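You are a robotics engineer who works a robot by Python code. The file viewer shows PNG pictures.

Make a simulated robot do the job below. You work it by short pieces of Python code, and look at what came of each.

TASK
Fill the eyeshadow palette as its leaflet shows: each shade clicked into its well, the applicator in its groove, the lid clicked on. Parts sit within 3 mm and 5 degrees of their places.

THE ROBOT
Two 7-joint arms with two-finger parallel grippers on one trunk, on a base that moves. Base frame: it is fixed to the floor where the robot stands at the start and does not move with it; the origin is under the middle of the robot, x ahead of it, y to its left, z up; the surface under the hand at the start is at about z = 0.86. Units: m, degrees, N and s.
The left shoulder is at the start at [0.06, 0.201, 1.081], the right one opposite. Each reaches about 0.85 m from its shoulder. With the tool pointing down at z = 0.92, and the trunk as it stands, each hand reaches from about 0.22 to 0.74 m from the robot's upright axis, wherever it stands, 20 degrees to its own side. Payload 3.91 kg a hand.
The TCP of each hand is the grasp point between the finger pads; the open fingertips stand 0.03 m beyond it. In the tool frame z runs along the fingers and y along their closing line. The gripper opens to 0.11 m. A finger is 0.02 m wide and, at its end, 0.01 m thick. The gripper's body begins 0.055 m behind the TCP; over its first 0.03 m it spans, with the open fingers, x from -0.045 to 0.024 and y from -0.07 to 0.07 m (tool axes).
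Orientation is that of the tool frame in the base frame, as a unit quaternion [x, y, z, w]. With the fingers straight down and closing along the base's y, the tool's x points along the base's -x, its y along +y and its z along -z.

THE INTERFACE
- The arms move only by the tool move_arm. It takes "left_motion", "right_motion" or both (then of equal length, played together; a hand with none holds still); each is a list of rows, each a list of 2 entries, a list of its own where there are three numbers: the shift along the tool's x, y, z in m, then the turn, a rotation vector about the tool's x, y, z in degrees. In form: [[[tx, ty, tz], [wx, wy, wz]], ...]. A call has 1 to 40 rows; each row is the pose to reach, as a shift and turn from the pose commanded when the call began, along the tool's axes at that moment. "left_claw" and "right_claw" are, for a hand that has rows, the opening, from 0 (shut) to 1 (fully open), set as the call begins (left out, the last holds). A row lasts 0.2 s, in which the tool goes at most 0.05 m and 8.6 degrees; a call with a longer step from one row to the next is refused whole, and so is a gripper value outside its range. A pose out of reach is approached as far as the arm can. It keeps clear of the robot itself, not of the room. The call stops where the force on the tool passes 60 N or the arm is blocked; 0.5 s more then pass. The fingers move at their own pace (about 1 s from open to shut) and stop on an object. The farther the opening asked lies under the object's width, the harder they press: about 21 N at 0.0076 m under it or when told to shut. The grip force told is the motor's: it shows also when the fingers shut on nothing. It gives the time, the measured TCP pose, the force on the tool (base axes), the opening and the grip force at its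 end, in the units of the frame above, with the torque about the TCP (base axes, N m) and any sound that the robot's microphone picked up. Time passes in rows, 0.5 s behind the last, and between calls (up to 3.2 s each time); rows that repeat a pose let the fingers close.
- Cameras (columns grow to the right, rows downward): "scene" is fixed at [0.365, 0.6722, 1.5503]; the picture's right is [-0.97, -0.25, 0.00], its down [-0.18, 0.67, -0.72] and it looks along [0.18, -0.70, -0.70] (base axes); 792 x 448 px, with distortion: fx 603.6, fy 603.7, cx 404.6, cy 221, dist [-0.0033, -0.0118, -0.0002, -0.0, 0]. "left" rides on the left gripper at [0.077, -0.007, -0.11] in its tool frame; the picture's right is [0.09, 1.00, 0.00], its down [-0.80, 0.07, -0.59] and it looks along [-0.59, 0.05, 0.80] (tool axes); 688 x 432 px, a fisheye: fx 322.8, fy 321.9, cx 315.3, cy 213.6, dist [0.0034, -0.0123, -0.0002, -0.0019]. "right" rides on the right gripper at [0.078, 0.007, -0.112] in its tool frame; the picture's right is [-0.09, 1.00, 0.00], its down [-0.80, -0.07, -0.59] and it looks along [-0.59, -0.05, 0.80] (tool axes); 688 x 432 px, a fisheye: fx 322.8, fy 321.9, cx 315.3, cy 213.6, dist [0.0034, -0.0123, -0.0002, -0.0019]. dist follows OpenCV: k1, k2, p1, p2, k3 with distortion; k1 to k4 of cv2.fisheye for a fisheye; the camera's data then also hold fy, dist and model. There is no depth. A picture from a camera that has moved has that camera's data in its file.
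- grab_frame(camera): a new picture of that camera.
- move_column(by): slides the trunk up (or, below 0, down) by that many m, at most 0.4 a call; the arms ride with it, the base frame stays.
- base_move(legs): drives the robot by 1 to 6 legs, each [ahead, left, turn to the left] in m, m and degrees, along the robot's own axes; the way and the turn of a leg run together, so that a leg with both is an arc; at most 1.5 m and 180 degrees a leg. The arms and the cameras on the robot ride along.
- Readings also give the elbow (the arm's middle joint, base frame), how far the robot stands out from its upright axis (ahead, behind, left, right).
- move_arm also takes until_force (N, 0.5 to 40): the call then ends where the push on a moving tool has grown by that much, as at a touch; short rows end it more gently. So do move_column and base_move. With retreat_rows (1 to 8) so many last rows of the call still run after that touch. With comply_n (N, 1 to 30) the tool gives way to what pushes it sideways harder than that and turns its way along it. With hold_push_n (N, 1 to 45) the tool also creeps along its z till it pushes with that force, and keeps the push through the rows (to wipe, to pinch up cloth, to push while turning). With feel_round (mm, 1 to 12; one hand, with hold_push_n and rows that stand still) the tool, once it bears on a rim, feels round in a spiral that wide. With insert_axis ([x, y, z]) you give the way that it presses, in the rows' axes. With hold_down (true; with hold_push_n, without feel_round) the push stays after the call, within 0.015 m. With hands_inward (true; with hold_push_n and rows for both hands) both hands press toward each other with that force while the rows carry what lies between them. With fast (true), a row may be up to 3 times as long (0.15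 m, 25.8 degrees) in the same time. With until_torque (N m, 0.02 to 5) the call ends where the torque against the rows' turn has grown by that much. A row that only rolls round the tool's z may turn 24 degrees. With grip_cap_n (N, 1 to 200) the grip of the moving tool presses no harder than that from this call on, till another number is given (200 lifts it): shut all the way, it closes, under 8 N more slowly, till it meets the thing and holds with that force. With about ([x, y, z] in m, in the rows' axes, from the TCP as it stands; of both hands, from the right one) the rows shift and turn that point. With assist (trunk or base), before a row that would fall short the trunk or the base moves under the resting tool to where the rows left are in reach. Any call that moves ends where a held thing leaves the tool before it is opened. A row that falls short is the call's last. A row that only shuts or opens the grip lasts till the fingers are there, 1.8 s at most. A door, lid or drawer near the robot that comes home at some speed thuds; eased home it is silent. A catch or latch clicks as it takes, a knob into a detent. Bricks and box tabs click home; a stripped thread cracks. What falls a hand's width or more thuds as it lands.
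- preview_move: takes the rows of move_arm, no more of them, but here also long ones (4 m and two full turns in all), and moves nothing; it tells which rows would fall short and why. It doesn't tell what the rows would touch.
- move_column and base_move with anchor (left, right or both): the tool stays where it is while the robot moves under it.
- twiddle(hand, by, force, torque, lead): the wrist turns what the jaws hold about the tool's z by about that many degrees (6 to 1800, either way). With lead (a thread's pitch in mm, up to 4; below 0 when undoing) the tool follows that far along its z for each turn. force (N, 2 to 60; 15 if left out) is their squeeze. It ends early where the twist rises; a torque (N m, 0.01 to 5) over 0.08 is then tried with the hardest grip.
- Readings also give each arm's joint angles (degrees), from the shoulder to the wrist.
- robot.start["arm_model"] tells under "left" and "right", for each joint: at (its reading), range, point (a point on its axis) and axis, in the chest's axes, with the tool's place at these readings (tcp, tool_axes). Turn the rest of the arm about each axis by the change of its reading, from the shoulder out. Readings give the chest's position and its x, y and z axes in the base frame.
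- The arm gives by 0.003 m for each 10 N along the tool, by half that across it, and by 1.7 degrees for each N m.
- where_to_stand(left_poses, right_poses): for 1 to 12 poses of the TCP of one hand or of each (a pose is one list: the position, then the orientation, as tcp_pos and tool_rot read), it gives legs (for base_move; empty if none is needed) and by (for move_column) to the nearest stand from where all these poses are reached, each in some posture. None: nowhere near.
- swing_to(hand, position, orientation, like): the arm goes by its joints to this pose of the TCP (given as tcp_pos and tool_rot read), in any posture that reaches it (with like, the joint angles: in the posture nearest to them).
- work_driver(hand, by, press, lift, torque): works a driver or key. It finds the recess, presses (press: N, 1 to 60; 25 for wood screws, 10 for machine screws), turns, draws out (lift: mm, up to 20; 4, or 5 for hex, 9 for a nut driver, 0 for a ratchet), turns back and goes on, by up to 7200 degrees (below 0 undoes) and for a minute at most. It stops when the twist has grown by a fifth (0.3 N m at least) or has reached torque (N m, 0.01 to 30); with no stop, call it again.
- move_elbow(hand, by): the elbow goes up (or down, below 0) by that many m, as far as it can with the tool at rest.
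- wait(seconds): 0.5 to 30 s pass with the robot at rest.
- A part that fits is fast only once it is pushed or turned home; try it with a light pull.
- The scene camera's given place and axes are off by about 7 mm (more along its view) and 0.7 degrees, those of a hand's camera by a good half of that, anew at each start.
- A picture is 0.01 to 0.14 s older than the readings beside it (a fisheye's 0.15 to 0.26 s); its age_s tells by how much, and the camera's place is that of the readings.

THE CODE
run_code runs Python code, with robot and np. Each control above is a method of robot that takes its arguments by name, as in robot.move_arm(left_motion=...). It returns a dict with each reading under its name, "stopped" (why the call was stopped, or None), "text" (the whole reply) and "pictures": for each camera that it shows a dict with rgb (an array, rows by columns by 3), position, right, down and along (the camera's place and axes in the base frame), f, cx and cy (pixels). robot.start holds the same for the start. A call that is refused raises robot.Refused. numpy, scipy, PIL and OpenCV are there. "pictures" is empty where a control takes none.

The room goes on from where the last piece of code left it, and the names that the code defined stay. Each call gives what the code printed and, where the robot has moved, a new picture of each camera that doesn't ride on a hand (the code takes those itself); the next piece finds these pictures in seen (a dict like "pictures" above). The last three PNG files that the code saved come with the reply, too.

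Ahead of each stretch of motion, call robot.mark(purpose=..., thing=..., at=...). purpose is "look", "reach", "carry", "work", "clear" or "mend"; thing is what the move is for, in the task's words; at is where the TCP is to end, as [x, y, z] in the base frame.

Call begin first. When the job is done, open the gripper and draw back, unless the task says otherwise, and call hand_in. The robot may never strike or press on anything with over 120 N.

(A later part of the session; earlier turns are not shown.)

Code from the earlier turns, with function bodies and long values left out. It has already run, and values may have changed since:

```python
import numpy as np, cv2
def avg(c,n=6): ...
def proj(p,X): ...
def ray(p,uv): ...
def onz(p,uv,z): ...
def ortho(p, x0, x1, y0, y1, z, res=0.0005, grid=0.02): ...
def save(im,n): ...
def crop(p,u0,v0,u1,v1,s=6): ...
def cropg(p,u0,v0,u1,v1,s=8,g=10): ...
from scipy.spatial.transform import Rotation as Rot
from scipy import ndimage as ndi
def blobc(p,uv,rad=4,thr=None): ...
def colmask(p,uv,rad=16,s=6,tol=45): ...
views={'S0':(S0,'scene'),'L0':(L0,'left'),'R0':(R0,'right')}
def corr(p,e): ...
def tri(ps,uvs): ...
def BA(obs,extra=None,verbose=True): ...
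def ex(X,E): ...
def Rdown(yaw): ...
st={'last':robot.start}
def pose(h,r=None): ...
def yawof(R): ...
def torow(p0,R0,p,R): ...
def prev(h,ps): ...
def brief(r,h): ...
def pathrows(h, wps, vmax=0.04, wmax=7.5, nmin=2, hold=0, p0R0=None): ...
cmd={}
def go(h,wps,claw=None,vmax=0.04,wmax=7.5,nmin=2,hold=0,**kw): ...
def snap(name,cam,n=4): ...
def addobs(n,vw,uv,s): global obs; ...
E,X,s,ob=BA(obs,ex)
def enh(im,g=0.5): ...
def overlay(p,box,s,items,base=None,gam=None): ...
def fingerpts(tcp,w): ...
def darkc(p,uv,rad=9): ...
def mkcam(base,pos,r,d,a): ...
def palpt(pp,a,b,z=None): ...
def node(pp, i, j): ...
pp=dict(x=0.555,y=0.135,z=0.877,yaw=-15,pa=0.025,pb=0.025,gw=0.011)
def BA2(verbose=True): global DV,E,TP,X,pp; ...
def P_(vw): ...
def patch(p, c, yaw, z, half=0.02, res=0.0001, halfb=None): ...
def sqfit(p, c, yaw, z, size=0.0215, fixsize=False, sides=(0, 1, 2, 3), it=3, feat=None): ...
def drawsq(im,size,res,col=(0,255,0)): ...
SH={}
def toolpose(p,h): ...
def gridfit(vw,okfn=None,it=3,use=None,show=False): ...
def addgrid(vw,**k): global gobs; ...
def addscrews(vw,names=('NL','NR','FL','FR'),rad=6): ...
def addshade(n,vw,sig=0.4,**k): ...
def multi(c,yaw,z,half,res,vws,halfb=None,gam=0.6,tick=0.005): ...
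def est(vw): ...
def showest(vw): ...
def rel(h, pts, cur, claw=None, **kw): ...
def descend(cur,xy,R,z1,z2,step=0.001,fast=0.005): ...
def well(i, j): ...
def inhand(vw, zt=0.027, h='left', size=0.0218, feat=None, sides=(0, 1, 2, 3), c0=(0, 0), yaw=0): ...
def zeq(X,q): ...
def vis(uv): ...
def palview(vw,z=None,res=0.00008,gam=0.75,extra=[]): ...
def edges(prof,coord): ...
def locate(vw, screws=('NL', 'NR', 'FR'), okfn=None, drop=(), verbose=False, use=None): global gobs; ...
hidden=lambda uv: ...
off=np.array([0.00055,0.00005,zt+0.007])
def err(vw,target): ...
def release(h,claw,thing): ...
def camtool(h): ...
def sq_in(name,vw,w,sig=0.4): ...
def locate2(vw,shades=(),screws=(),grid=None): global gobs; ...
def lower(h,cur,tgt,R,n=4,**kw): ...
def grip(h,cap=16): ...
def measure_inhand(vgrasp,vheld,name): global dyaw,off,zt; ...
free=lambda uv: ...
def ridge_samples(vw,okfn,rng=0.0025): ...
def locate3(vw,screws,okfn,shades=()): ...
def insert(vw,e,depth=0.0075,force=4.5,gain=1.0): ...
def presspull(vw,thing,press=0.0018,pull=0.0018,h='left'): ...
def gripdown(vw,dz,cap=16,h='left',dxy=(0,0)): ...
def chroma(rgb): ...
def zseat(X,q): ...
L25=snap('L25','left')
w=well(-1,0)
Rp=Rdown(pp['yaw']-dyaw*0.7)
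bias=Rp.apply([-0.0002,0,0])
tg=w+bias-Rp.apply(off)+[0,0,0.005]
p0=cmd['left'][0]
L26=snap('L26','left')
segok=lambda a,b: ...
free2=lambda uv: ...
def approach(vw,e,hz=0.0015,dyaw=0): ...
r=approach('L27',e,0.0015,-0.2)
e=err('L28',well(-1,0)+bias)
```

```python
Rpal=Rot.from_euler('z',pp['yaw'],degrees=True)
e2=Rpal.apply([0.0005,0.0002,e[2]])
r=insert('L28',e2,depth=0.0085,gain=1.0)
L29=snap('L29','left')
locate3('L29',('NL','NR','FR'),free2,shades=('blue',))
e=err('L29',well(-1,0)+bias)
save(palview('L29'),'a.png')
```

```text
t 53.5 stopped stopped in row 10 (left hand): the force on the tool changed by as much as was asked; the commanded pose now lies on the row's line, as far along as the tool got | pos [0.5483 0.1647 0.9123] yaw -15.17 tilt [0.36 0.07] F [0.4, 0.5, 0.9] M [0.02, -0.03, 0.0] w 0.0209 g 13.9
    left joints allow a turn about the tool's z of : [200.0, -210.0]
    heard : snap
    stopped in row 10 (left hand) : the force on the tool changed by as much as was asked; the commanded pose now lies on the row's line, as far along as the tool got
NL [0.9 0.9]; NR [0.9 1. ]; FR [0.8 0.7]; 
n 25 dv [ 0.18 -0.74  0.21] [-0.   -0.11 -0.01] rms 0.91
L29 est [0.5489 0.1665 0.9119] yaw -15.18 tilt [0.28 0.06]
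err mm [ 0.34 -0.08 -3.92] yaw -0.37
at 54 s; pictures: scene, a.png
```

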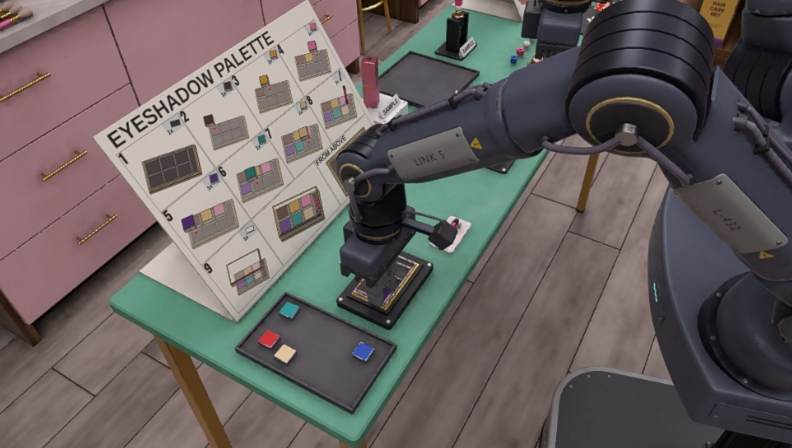

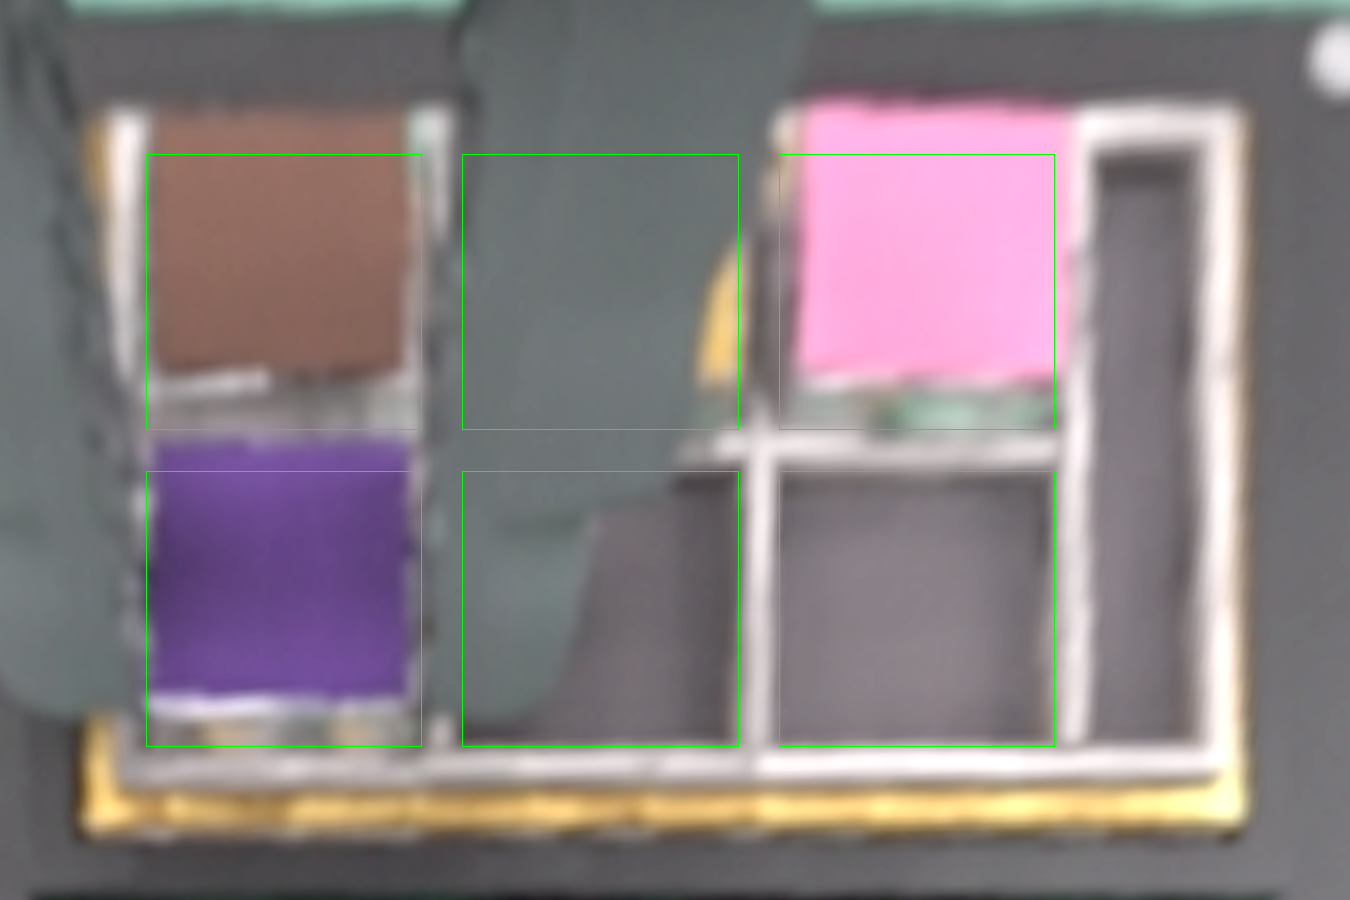

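```python
ps=P_('S0'); bl=onz(ps,(236,321),0.863)[0]; d=ray(ps,(93.5,136.5))[0]; nb=Rpal.apply([0,1,0])
tl=ps['position']+d*((bl-ps['position'])@nb)/(d@nb); print('leaflet bl',bl,'tl',tl)
assert tl[0]-bl[0]>0.05
r=presspull('L29','purple shade',pull=0.0021)
assert r['left_mean force'][2]<-0.6
release('left',0.265,'purple shade')
g=X['teal']; print(g,SH['teal'][1])
robot.mark(purpose='reach',thing='teal shade',at=[round(g[0],4),round(g[1],4),0.9027])
cmd['left']=camtool('left'); p0=cmd['left'][0]
r=go('left',[(p0+[0,0,0.015],-15),((0.61,0.19,0.942),-13),((g[0]-0.003,g[1]-0.001,0.924),-10.5),((g[0],g[1],0.911),-10.5)],vmax=0.03,hold=1)
L30=snap('L30','left')
save(cv2.resize(L30['rgb'],None,fx=2,fy=2,interpolation=cv2.INTER_CUBIC),'a.png')
```

```text
leaflet bl [0.73654407 0.24592839 0.863     ] tl [0.87768808 0.20862943 1.12669512]
t 54.6 stopped None | pos [0.5486 0.1667 0.913 ] yaw -15.17 tilt [0.36 0.07] F [1.0, 0.1, -1.0] M [0.03, 0.02, -0.02] w 0.0209 g 13.8
    left_mean force : [-0.1, 0.26, -0.63]
    right_mean force : [0.45, 0.31, 0.05]
    left joints allow a turn about the tool's z of : [200.0, -210.0]
t 55.4 stopped None | pos [0.5487 0.1665 0.9134] yaw -15.17 tilt [ 0.23 -0.03] F [-0.4, 0.4, -0.2] M [0.01, -0.01, -0.04] w 0.0291 g 0.0
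    left_mean force : [-0.1, 0.32, -0.17]
    right_mean force : [0.11, -0.11, -0.02]
    left joints allow a turn about the tool's z of : [200.0, -210.0]
[0.66816658 0.21594871 0.87298706] -10.501112381247971
t 57.2 stopped None | pos [0.6682 0.2174 0.9092] yaw -10.55 tilt [0.12 0.1 ] F [0.1, -0.2, -0.3] M [-0.01, -0.01, 0.01] w 0.0291 g 0.1
    left joints allow a turn about the tool's z of : [180.0, -190.0]
at 57 s; pictures: scene, a.png
```

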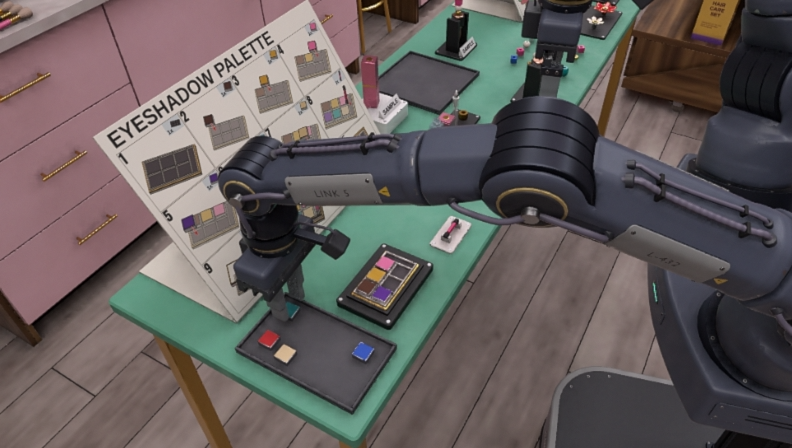

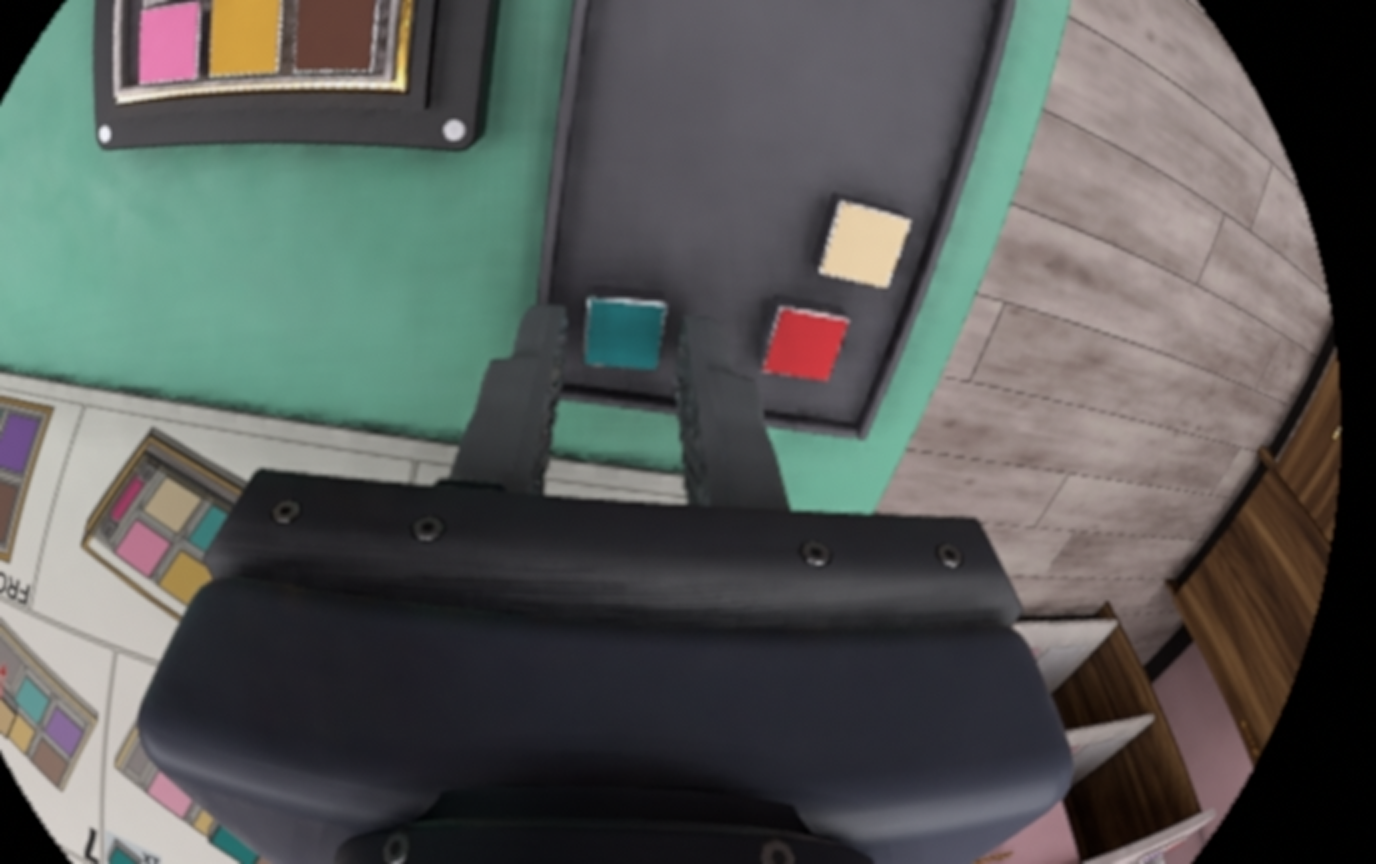

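```python
locate2('L30',('teal','cream','red'),('FL','FR')); print(toolpose(L30,'left')[0])
cur=est('L30'); tg=np.r_[X['teal'][:2],0.9029]; Rt=Rdown(-10.5)
pts=[(cur[0]+(tg-cur[0])*np.array([min(1,1.6*f),min(1,1.6*f),f]),Rt) for f in(0.55,0.9,1,1)]
r=rel('left',pts,cur)
L31=snap('L31','left')
locate2('L31',('teal','cream','red'),('FL','FR')); print(toolpose(L31,'left')[0])
save(enh(cropg(L31,230,100,400,250,6),0.7),'b.png')
```

```text
FL [3.4 1.7]; FR [3.8 0.8]; 
FL [-0.1  0. ]; FR [ 0.3 -0. ]; 
teal [ 0.12 -0.07] -10.5 21.9 | cream [-0.1   0.05] -14.8 21.6 | red [-0.    0.01] -13.8 21.7 | dv [-0.83 -0.01 -1.85] [ 0.05 -0.15 -0.04] rms 0.41
L30 est [0.6665 0.2158 0.9113] yaw -10.61 tilt [ 0.1  -0.05]
[0.66787121 0.2168674  0.90991352]
t 58.1 stopped None | pos [0.6685 0.2158 0.902 ] yaw -10.55 tilt [0.24 0.09] F [-0.6, 1.2, 0.3] M [0.02, -0.01, -0.04] w 0.0291 g 0.0
    left joints allow a turn about the tool's z of : [170.0, -190.0]
FL [-2.5  0. ]; FR [-0.4  0.4]; 
FL [-0.3 -0.1]; FR [0.3 0. ]; 
teal [0.15 0.08] -9.9 21.7 | cream [-0.04 -0.02] -15.0 21.6 | red [-0.   -0.04] -14.1 21.7 | dv [ 1.26  0.27 -0.34] [ 0.01 -0.02  0.01] rms 0.5
L31 est [0.6691 0.2159 0.9024] yaw -10.63 tilt [0.19 0.06]
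[0.66904572 0.21474406 0.90197469]
at 58 s; pictures: scene, b.png
```

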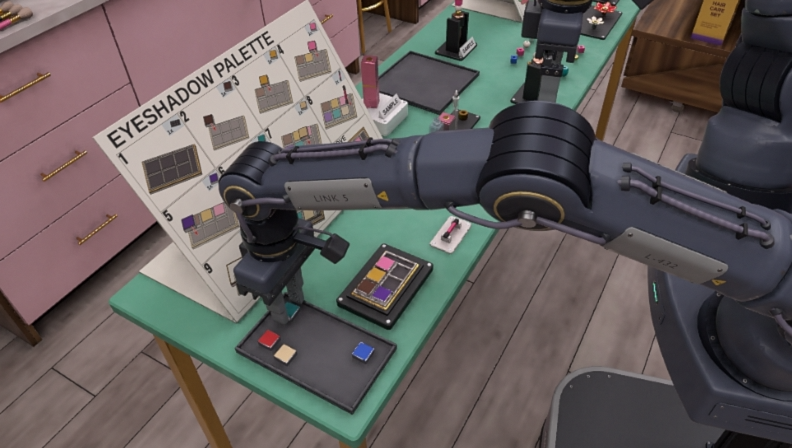

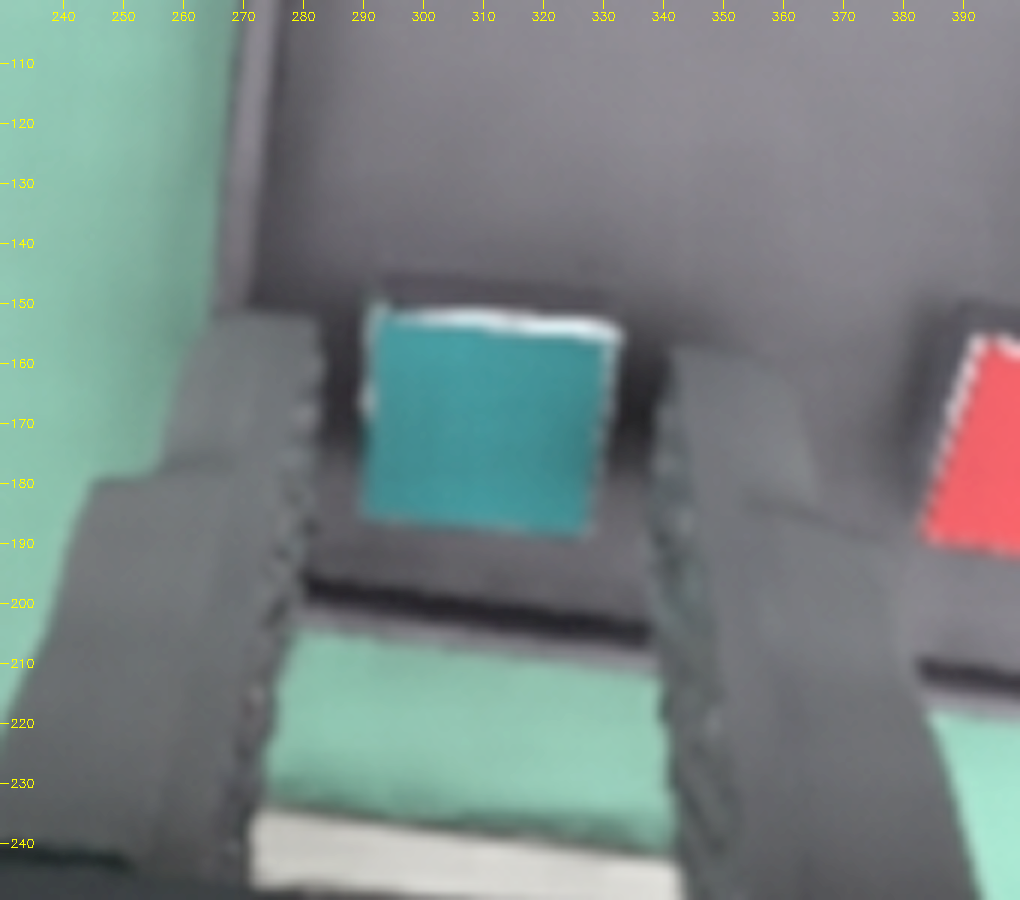

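```python
r=gripdown('L31',-0.0005,cap=14)
L32=snap('L32','left')
locate2('L32',('cream','red'),('FL','FR')); print(toolpose(L32,'left')[0])
f,q=measure_inhand('L32','L32','teal')
save(enh(cropg(L32,230,100,400,250,6),0.7),'b.png')
```

```text
t 59.5 stopped None | pos [0.6699 0.2157 0.9034] yaw -10.21 tilt [0.01 0.11] F [-0.4, -0.5, 0.9] M [0.02, -0.01, 0.01] w 0.0217 g 12.3
    left_mean force : [0.01, -0.17, 0.35]
    right_mean force : [0.22, -0.27, 0.76]
    left joints allow a turn about the tool's z of : [170.0, -190.0]
FL [0.6 1.3]; FR [0.2 1.1]; 
FL [-0.1  0. ]; FR [0.1 0. ]; 
cream [-0.01  0.04] -14.8 21.6 | red [0.02 0.07] -13.9 21.6 | dv [-0.31 -0.66  0.13] [ 0.03 -0.06  0.02] rms 0.19
L32 est [0.6698 0.2157 0.9033] yaw -10.24 tilt [-0.09 -0.03]
[0.67038958 0.2161011  0.90382204]
zt 0.0303 inhand [-1.13 -0.35] 0.7 21.69
at 60 s; pictures: scene, b.png
```

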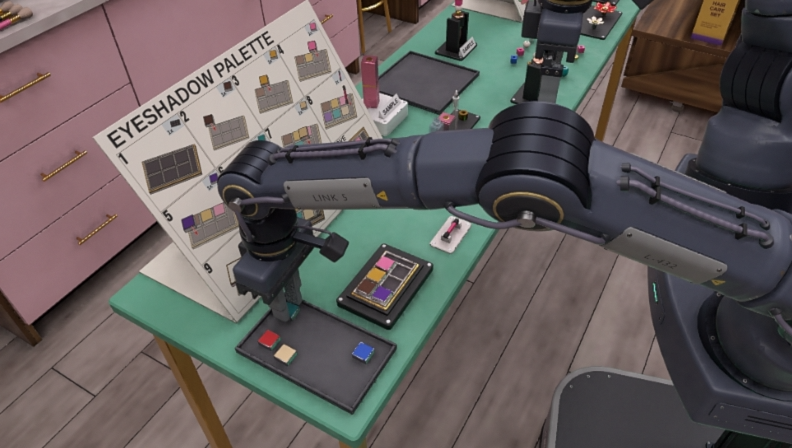

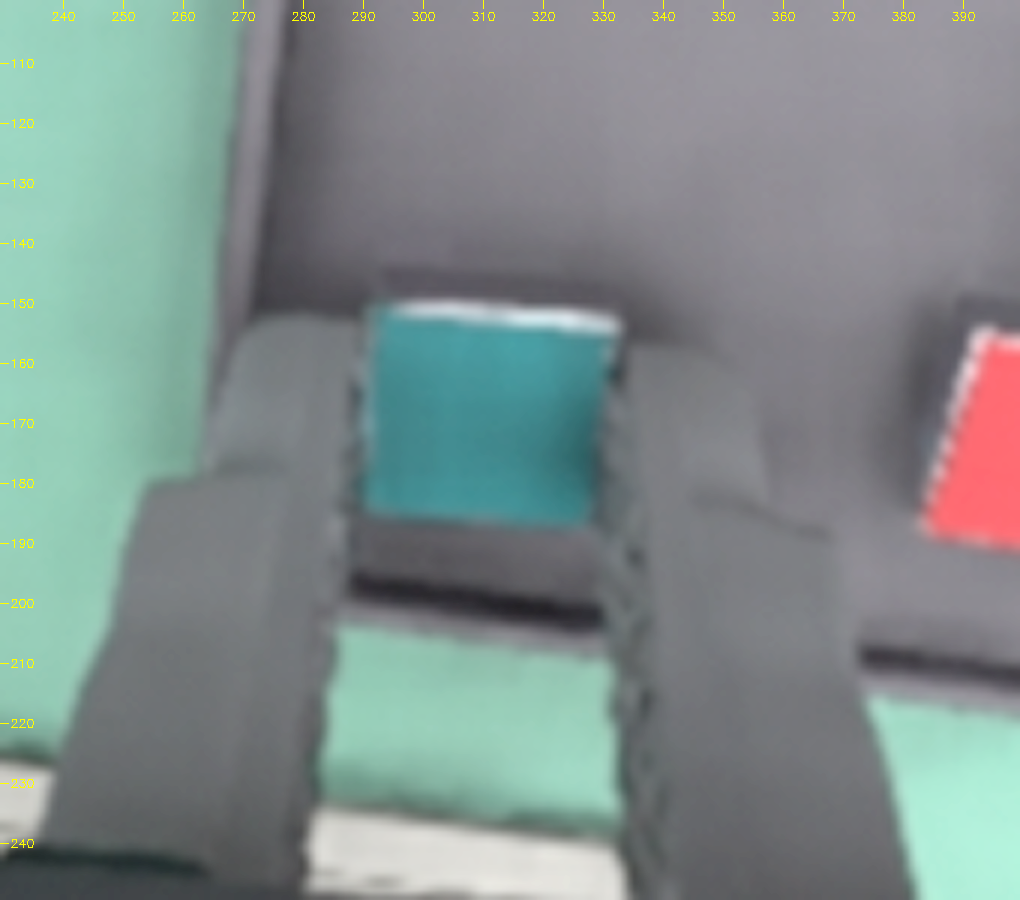

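```python
w=well(-1,1); Rp=Rdown(pp['yaw']-0.5); bias=Rp.apply([-0.0004,0,0]); tg=w+bias-Rp.apply(off)+[0,0,0.0065]; print(tg)
robot.mark(purpose='carry',thing='teal shade',at=[round(tg[0],4),round(tg[1],4),0.9165])
cmd['left']=est('L32'); p0=cmd['left'][0]
r=go('left',[(p0+[-0.002,-0.001,0.021],-10.5),((0.61,0.18,0.943),-12.5),(tg+[0.004,0.002,0.012],Rp),(tg,Rp)],vmax=0.022,hold=1)
L33=snap('L33','left')
save(cv2.resize(L33['rgb'],None,fx=2,fy=2,interpolation=cv2.INTER_CUBIC),'b.png')
segok=lambda a,b: (a[0]==b[0]==-1) or (a[1]==b[1]==4) or (a[1]==b[1]==3 and a[0]==-1)
locate3('L33',('NL','NR','FR'),free2,shades=('blue',))
e=err('L33',well(-1,1)+bias)
save(palview('L33'),'a.png')
```

```text
[0.54341743 0.14186826 0.92498429]
t 62.1 stopped None | pos [0.5441 0.1415 0.9252] yaw -15.40 tilt [0. 0.] F [0.4, 0.0, -0.4] M [0.0, 0.03, 0.0] w 0.0217 g 12.2
    left joints allow a turn about the tool's z of : [200.0, -210.0]
NL [-0.3 -1.3]; NR [ 0.7 -1.4]; FR [ 0.3 -1.7]; 
n 22 dv [ 0.27  0.78 -0.35] [-0.06 -0.04 -0.05] rms 0.6
L33 est [0.5438 0.1411 0.9256] yaw -15.25 tilt [-0.06 -0.01]
err mm [ 0.3  -0.83  7.1 ] yaw -0.45
at 62 s; pictures: scene, b.png, a.png
```

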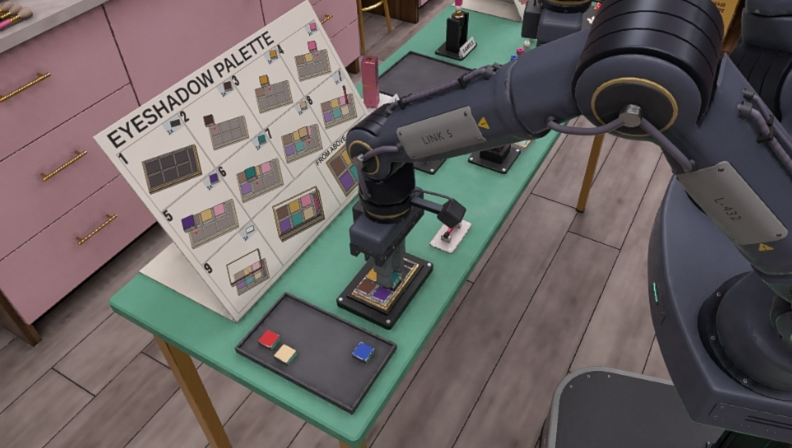

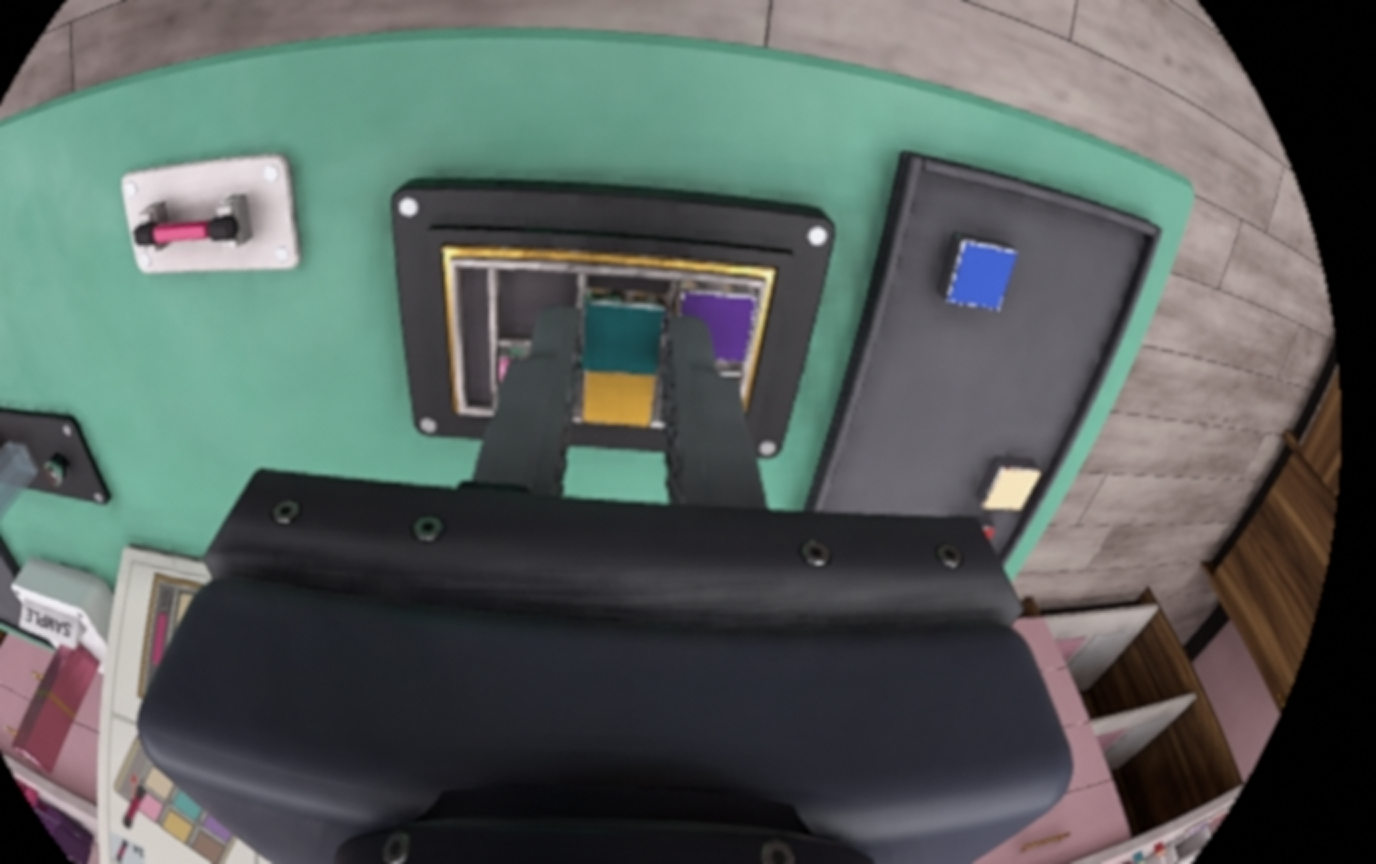

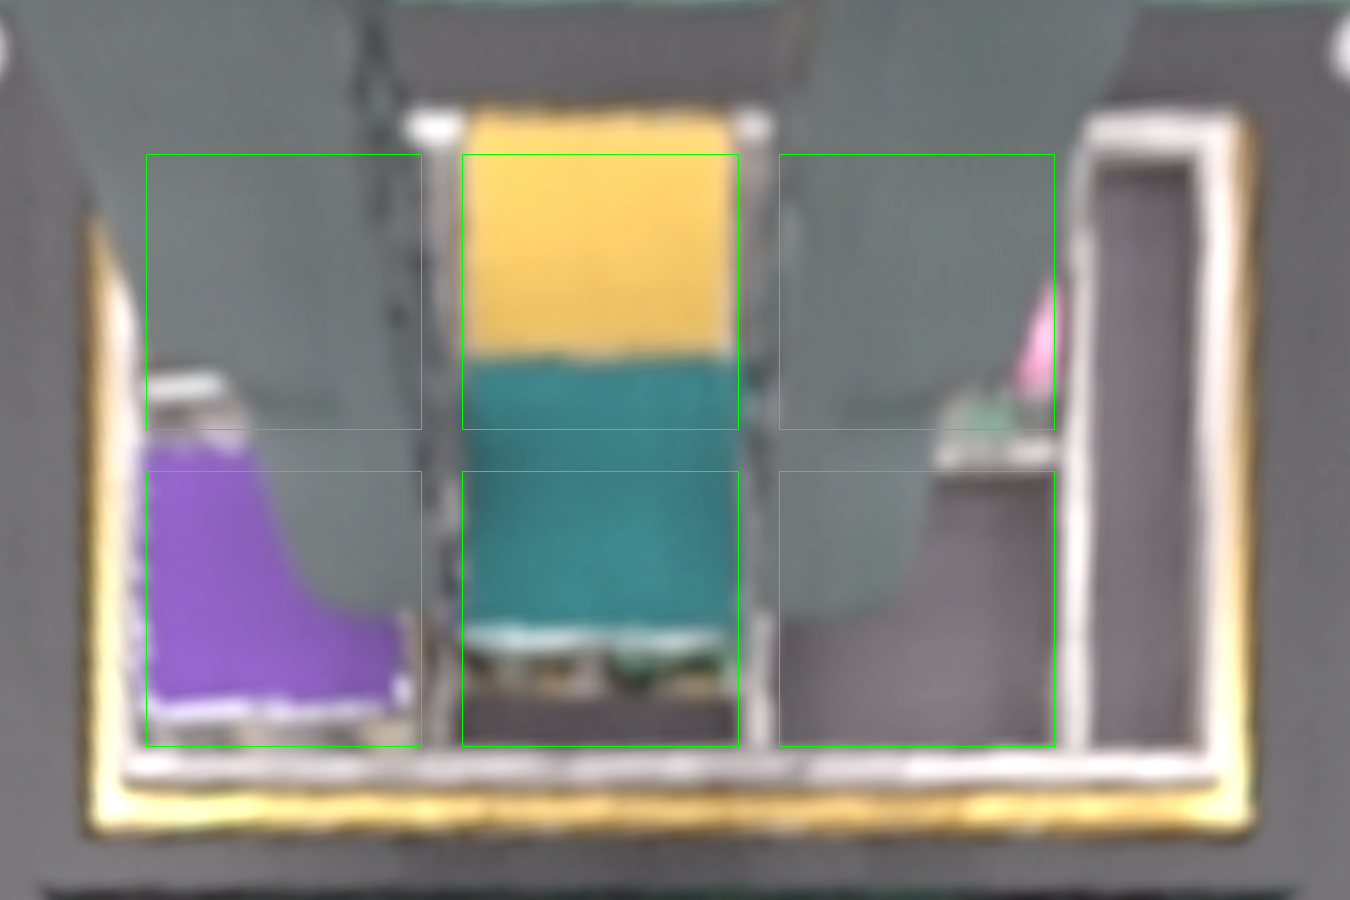

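```python
off[1]=-0.0001
e=err('L33',well(-1,1)+bias)
r=approach('L33',e,0.0015,0)
L34=snap('L34','left')
locate3('L34',('NL','NR','FR','FL'),free2,shades=('blue',))
e=err('L34',well(-1,1)+bias)
save(palview('L34'),'a.png')
```

```text
err mm [ 0.36 -0.59  7.1 ] yaw -0.45
t 62.9 stopped None | pos [0.5413 0.1432 0.9189] yaw -15.40 tilt [0. 0.] F [0.9, -0.6, 0.2] M [-0.01, -0.03, 0.0] w 0.0217 g 12.3
    left joints allow a turn about the tool's z of : [200.0, -210.0]
NL [-0.8 -0.9]; NR [-0.2 -0.6]; FR [-0.3 -1.1]; FL [-0.5 -1.1]; 
n 19 dv [ 0.7   0.28 -0.05] [-0.08 -0.06  0.01] rms 0.8
L34 est [0.5433 0.1424 0.919 ] yaw -15.29 tilt [ 0.02 -0.07]
err mm [0.01 0.68 0.47] yaw -0.48
at 63 s; pictures: scene, a.png
```

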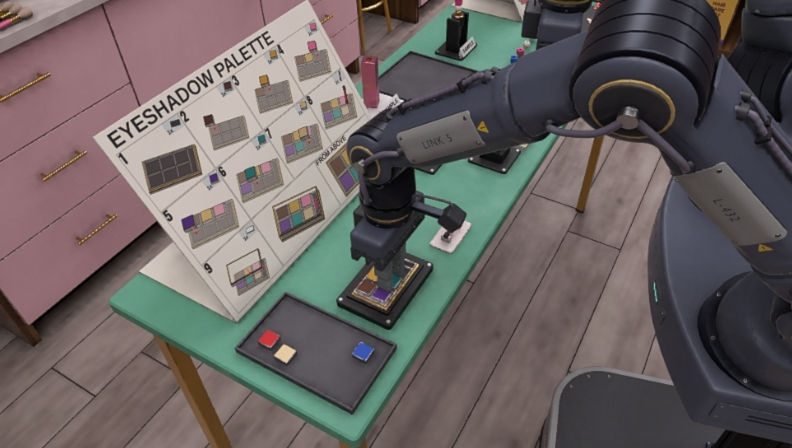

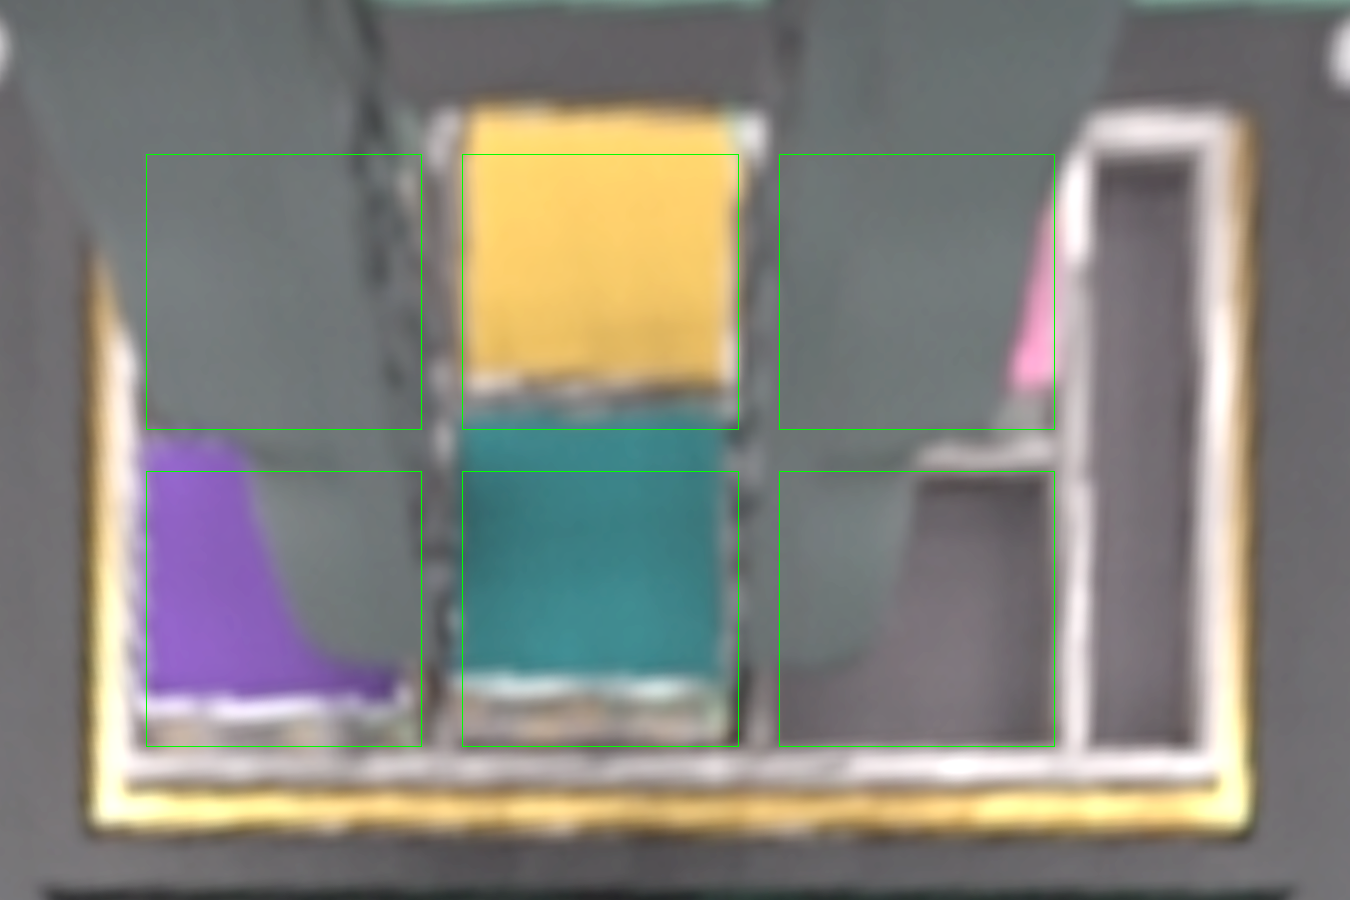

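```python
e2=Rpal.apply([0.0001,0.00075,e[2]])
r=insert('L34',e2,depth=0.007,force=3.0)
L35=snap('L35','left')
locate3('L35',('NL','NR','FR','FL'),free2,shades=('blue',))
e=err('L35',well(-1,1)+bias)
save(palview('L35'),'a.png')
```

```text
t 64.7 stopped stopped in row 7 (left hand): the force on the tool changed by as much as was asked; the commanded pose now lies on the row's line, as far along as the tool got | pos [0.5424 0.1416 0.9159] yaw -15.40 tilt [0. 0.] F [1.2, 0.3, 0.6] M [-0.04, 0.0, -0.02] w 0.0217 g 12.3
    left joints allow a turn about the tool's z of : [200.0, -210.0]
    stopped in row 7 (left hand) : the force on the tool changed by as much as was asked; the commanded pose now lies on the row's line, as far along as the tool got
NL [ 2.3 -0.4]; NR [ 1.8 -0.8]; FR [ 1.3 -0.5]; FL [ 1.9 -0.6]; 
n 15 dv [-0.67  0.2   0.65] [-0.03 -0.1  -0.04] rms 0.71
L35 est [0.5427 0.1422 0.9157] yaw -15.3 tilt [-0.13 -0.03]
err mm [-0.78  0.54 -2.74] yaw -0.49
at 65 s; pictures: scene, a.png
```

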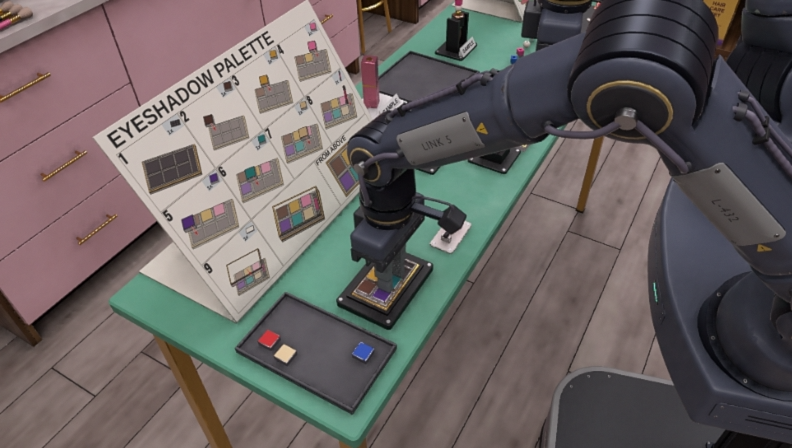

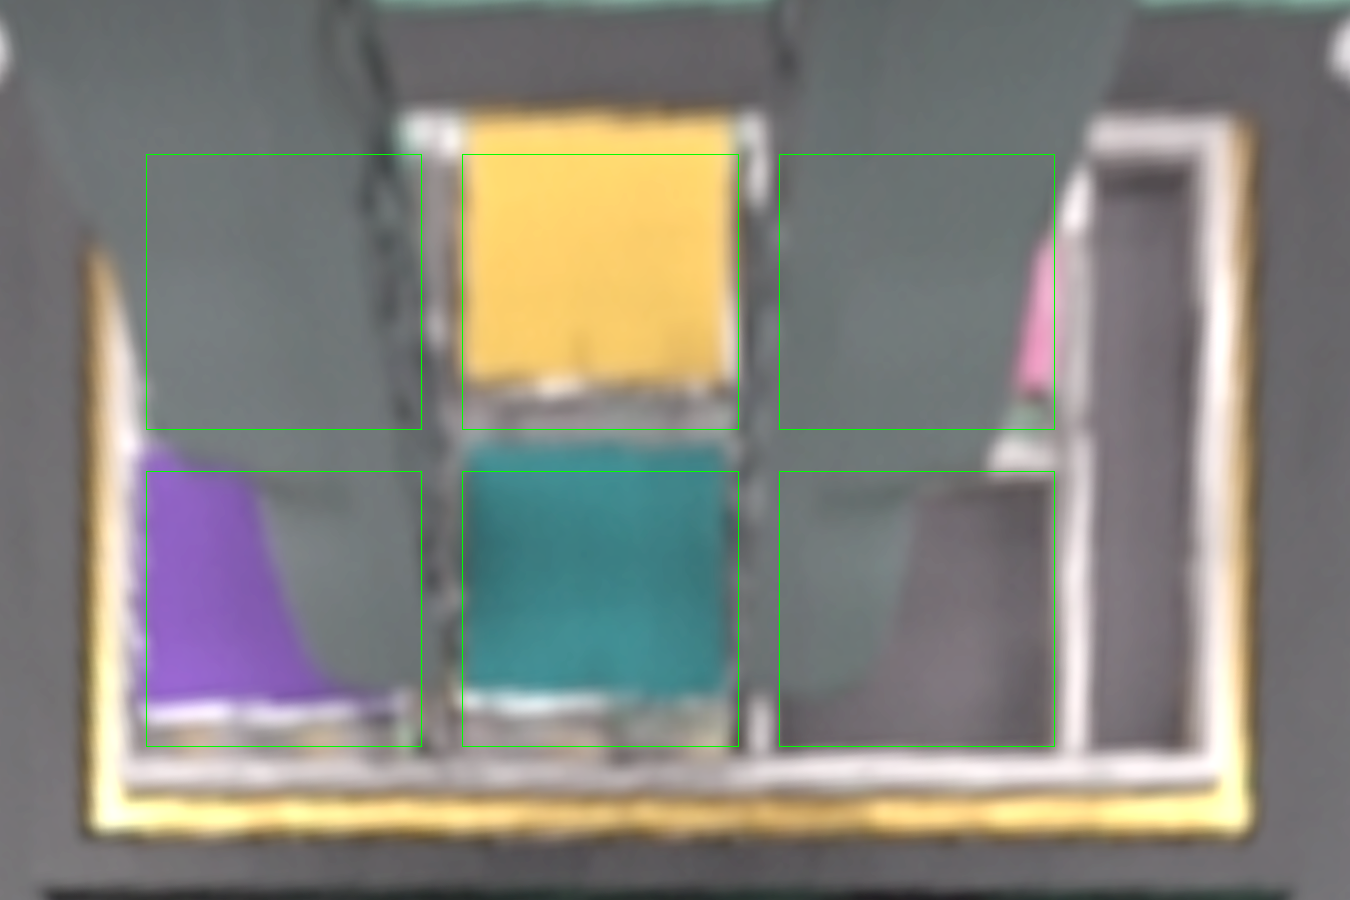

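```python
save(np.hstack([enh(cropg(views[v][0],275,125,350,205,6),0.7) for v in('L33','L34','L35')]),'a.png')
for v in('L32','L33','L34','L35'):
    f,q=inhand(v,0.0303,feat=lambda a:(a[...,1]+a[...,2])/2-a[...,0],size=0.0197); 
    im=patch(q,(-0.0011,0),0,-0.0303,0.02,0.0001).astype(float); c=((im[...,1]+im[...,2])/2-im[...,0])[:,150:250].mean(1); g=np.gradient(ndi.gaussian_filter1d(c,2))
    print(v,(f[0]*1000).round(2),round(f[1],1),round(f[2]*1000,2),'far',20-0.1*np.argmax(g[:200]),'near',20-0.1*(200+np.argmin(g[200:])))
S3=snap('S3','scene',8); save(cropg(S3,345,245,425,315,12),'b.png')
```

```text
L32 [-0.44 -0.28] -0.1 20.26 far 10.9 near -9.3
L33 [-0.55 -0.15] 0.4 20.09 far 10.5 near -9.600000000000001
L34 [ 0.69 -0.12] 0.7 22.06 far 13.6 near -18.200000000000003
L35 [-0.01 -0.14] -0.1 19.87 far 15.8 near -16.6
at 65 s; pictures: a.png, b.png
```

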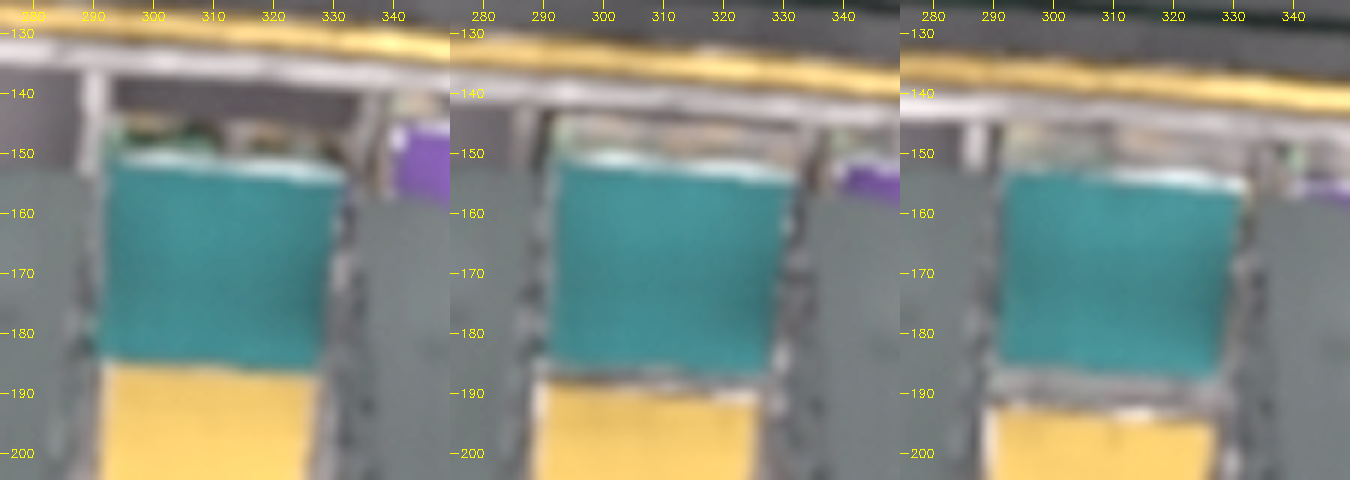

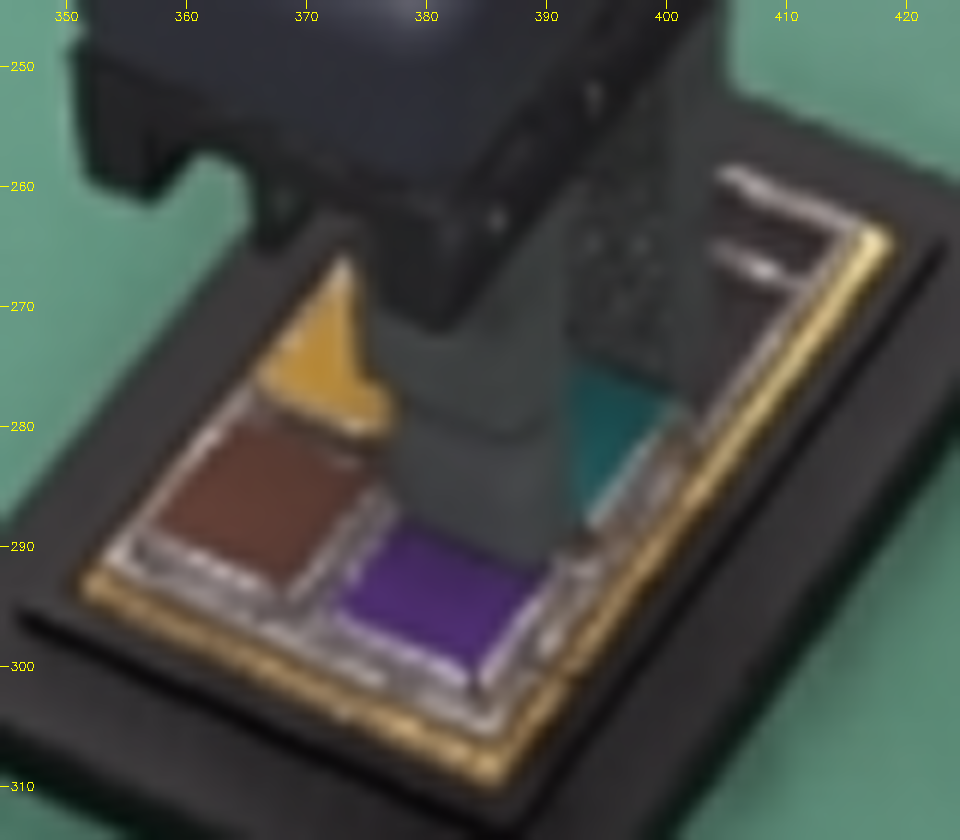

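```python
robot.mark(purpose='mend',thing='teal shade',at=[0.5438,0.1416,0.9158])
cur=est('L35'); d=Rpal.apply([0.0014,-0.0002,0.0])
r=rel('left',[(cur[0]+d*f,cur[1]) for f in(0.6,1,1,1)],cur)
L36=snap('L36','left')
locate3('L36',('NL','NR','FR','FL'),free2,shades=('blue',))
e=err('L36',well(-1,1)+bias)
save(palview('L36'),'a.png')
save(np.hstack([enh(cropg(views[v][0],275,125,350,205,6),0.7) for v in('L34','L35','L36')]),'b.png')
```

```text
t 65.6 stopped None | pos [0.5437 0.1415 0.9164] yaw -15.40 tilt [0.02 0.11] F [-0.7, 0.6, 1.5] M [0.04, 0.01, 0.03] w 0.0217 g 12.2
    left_mean force : [-0.62, 0.71, 1.54]
    right_mean force : [-0.02, 0.08, 0.03]
    left joints allow a turn about the tool's z of : [200.0, -210.0]
NL [-0.8 -0.5]; NR [-1.5 -0.7]; FR [-1.7 -0.4]; FL [-0.9 -0.1]; 
n 20 dv [ 1.1  -0.08  1.14] [-0.04 -0.02 -0.07] rms 0.85
L36 est [0.5436 0.1414 0.9153] yaw -15.3 tilt [-0.03  0.03]
err mm [ 0.25 -0.17 -3.18] yaw -0.5
at 66 s; pictures: scene, a.png, b.png
```

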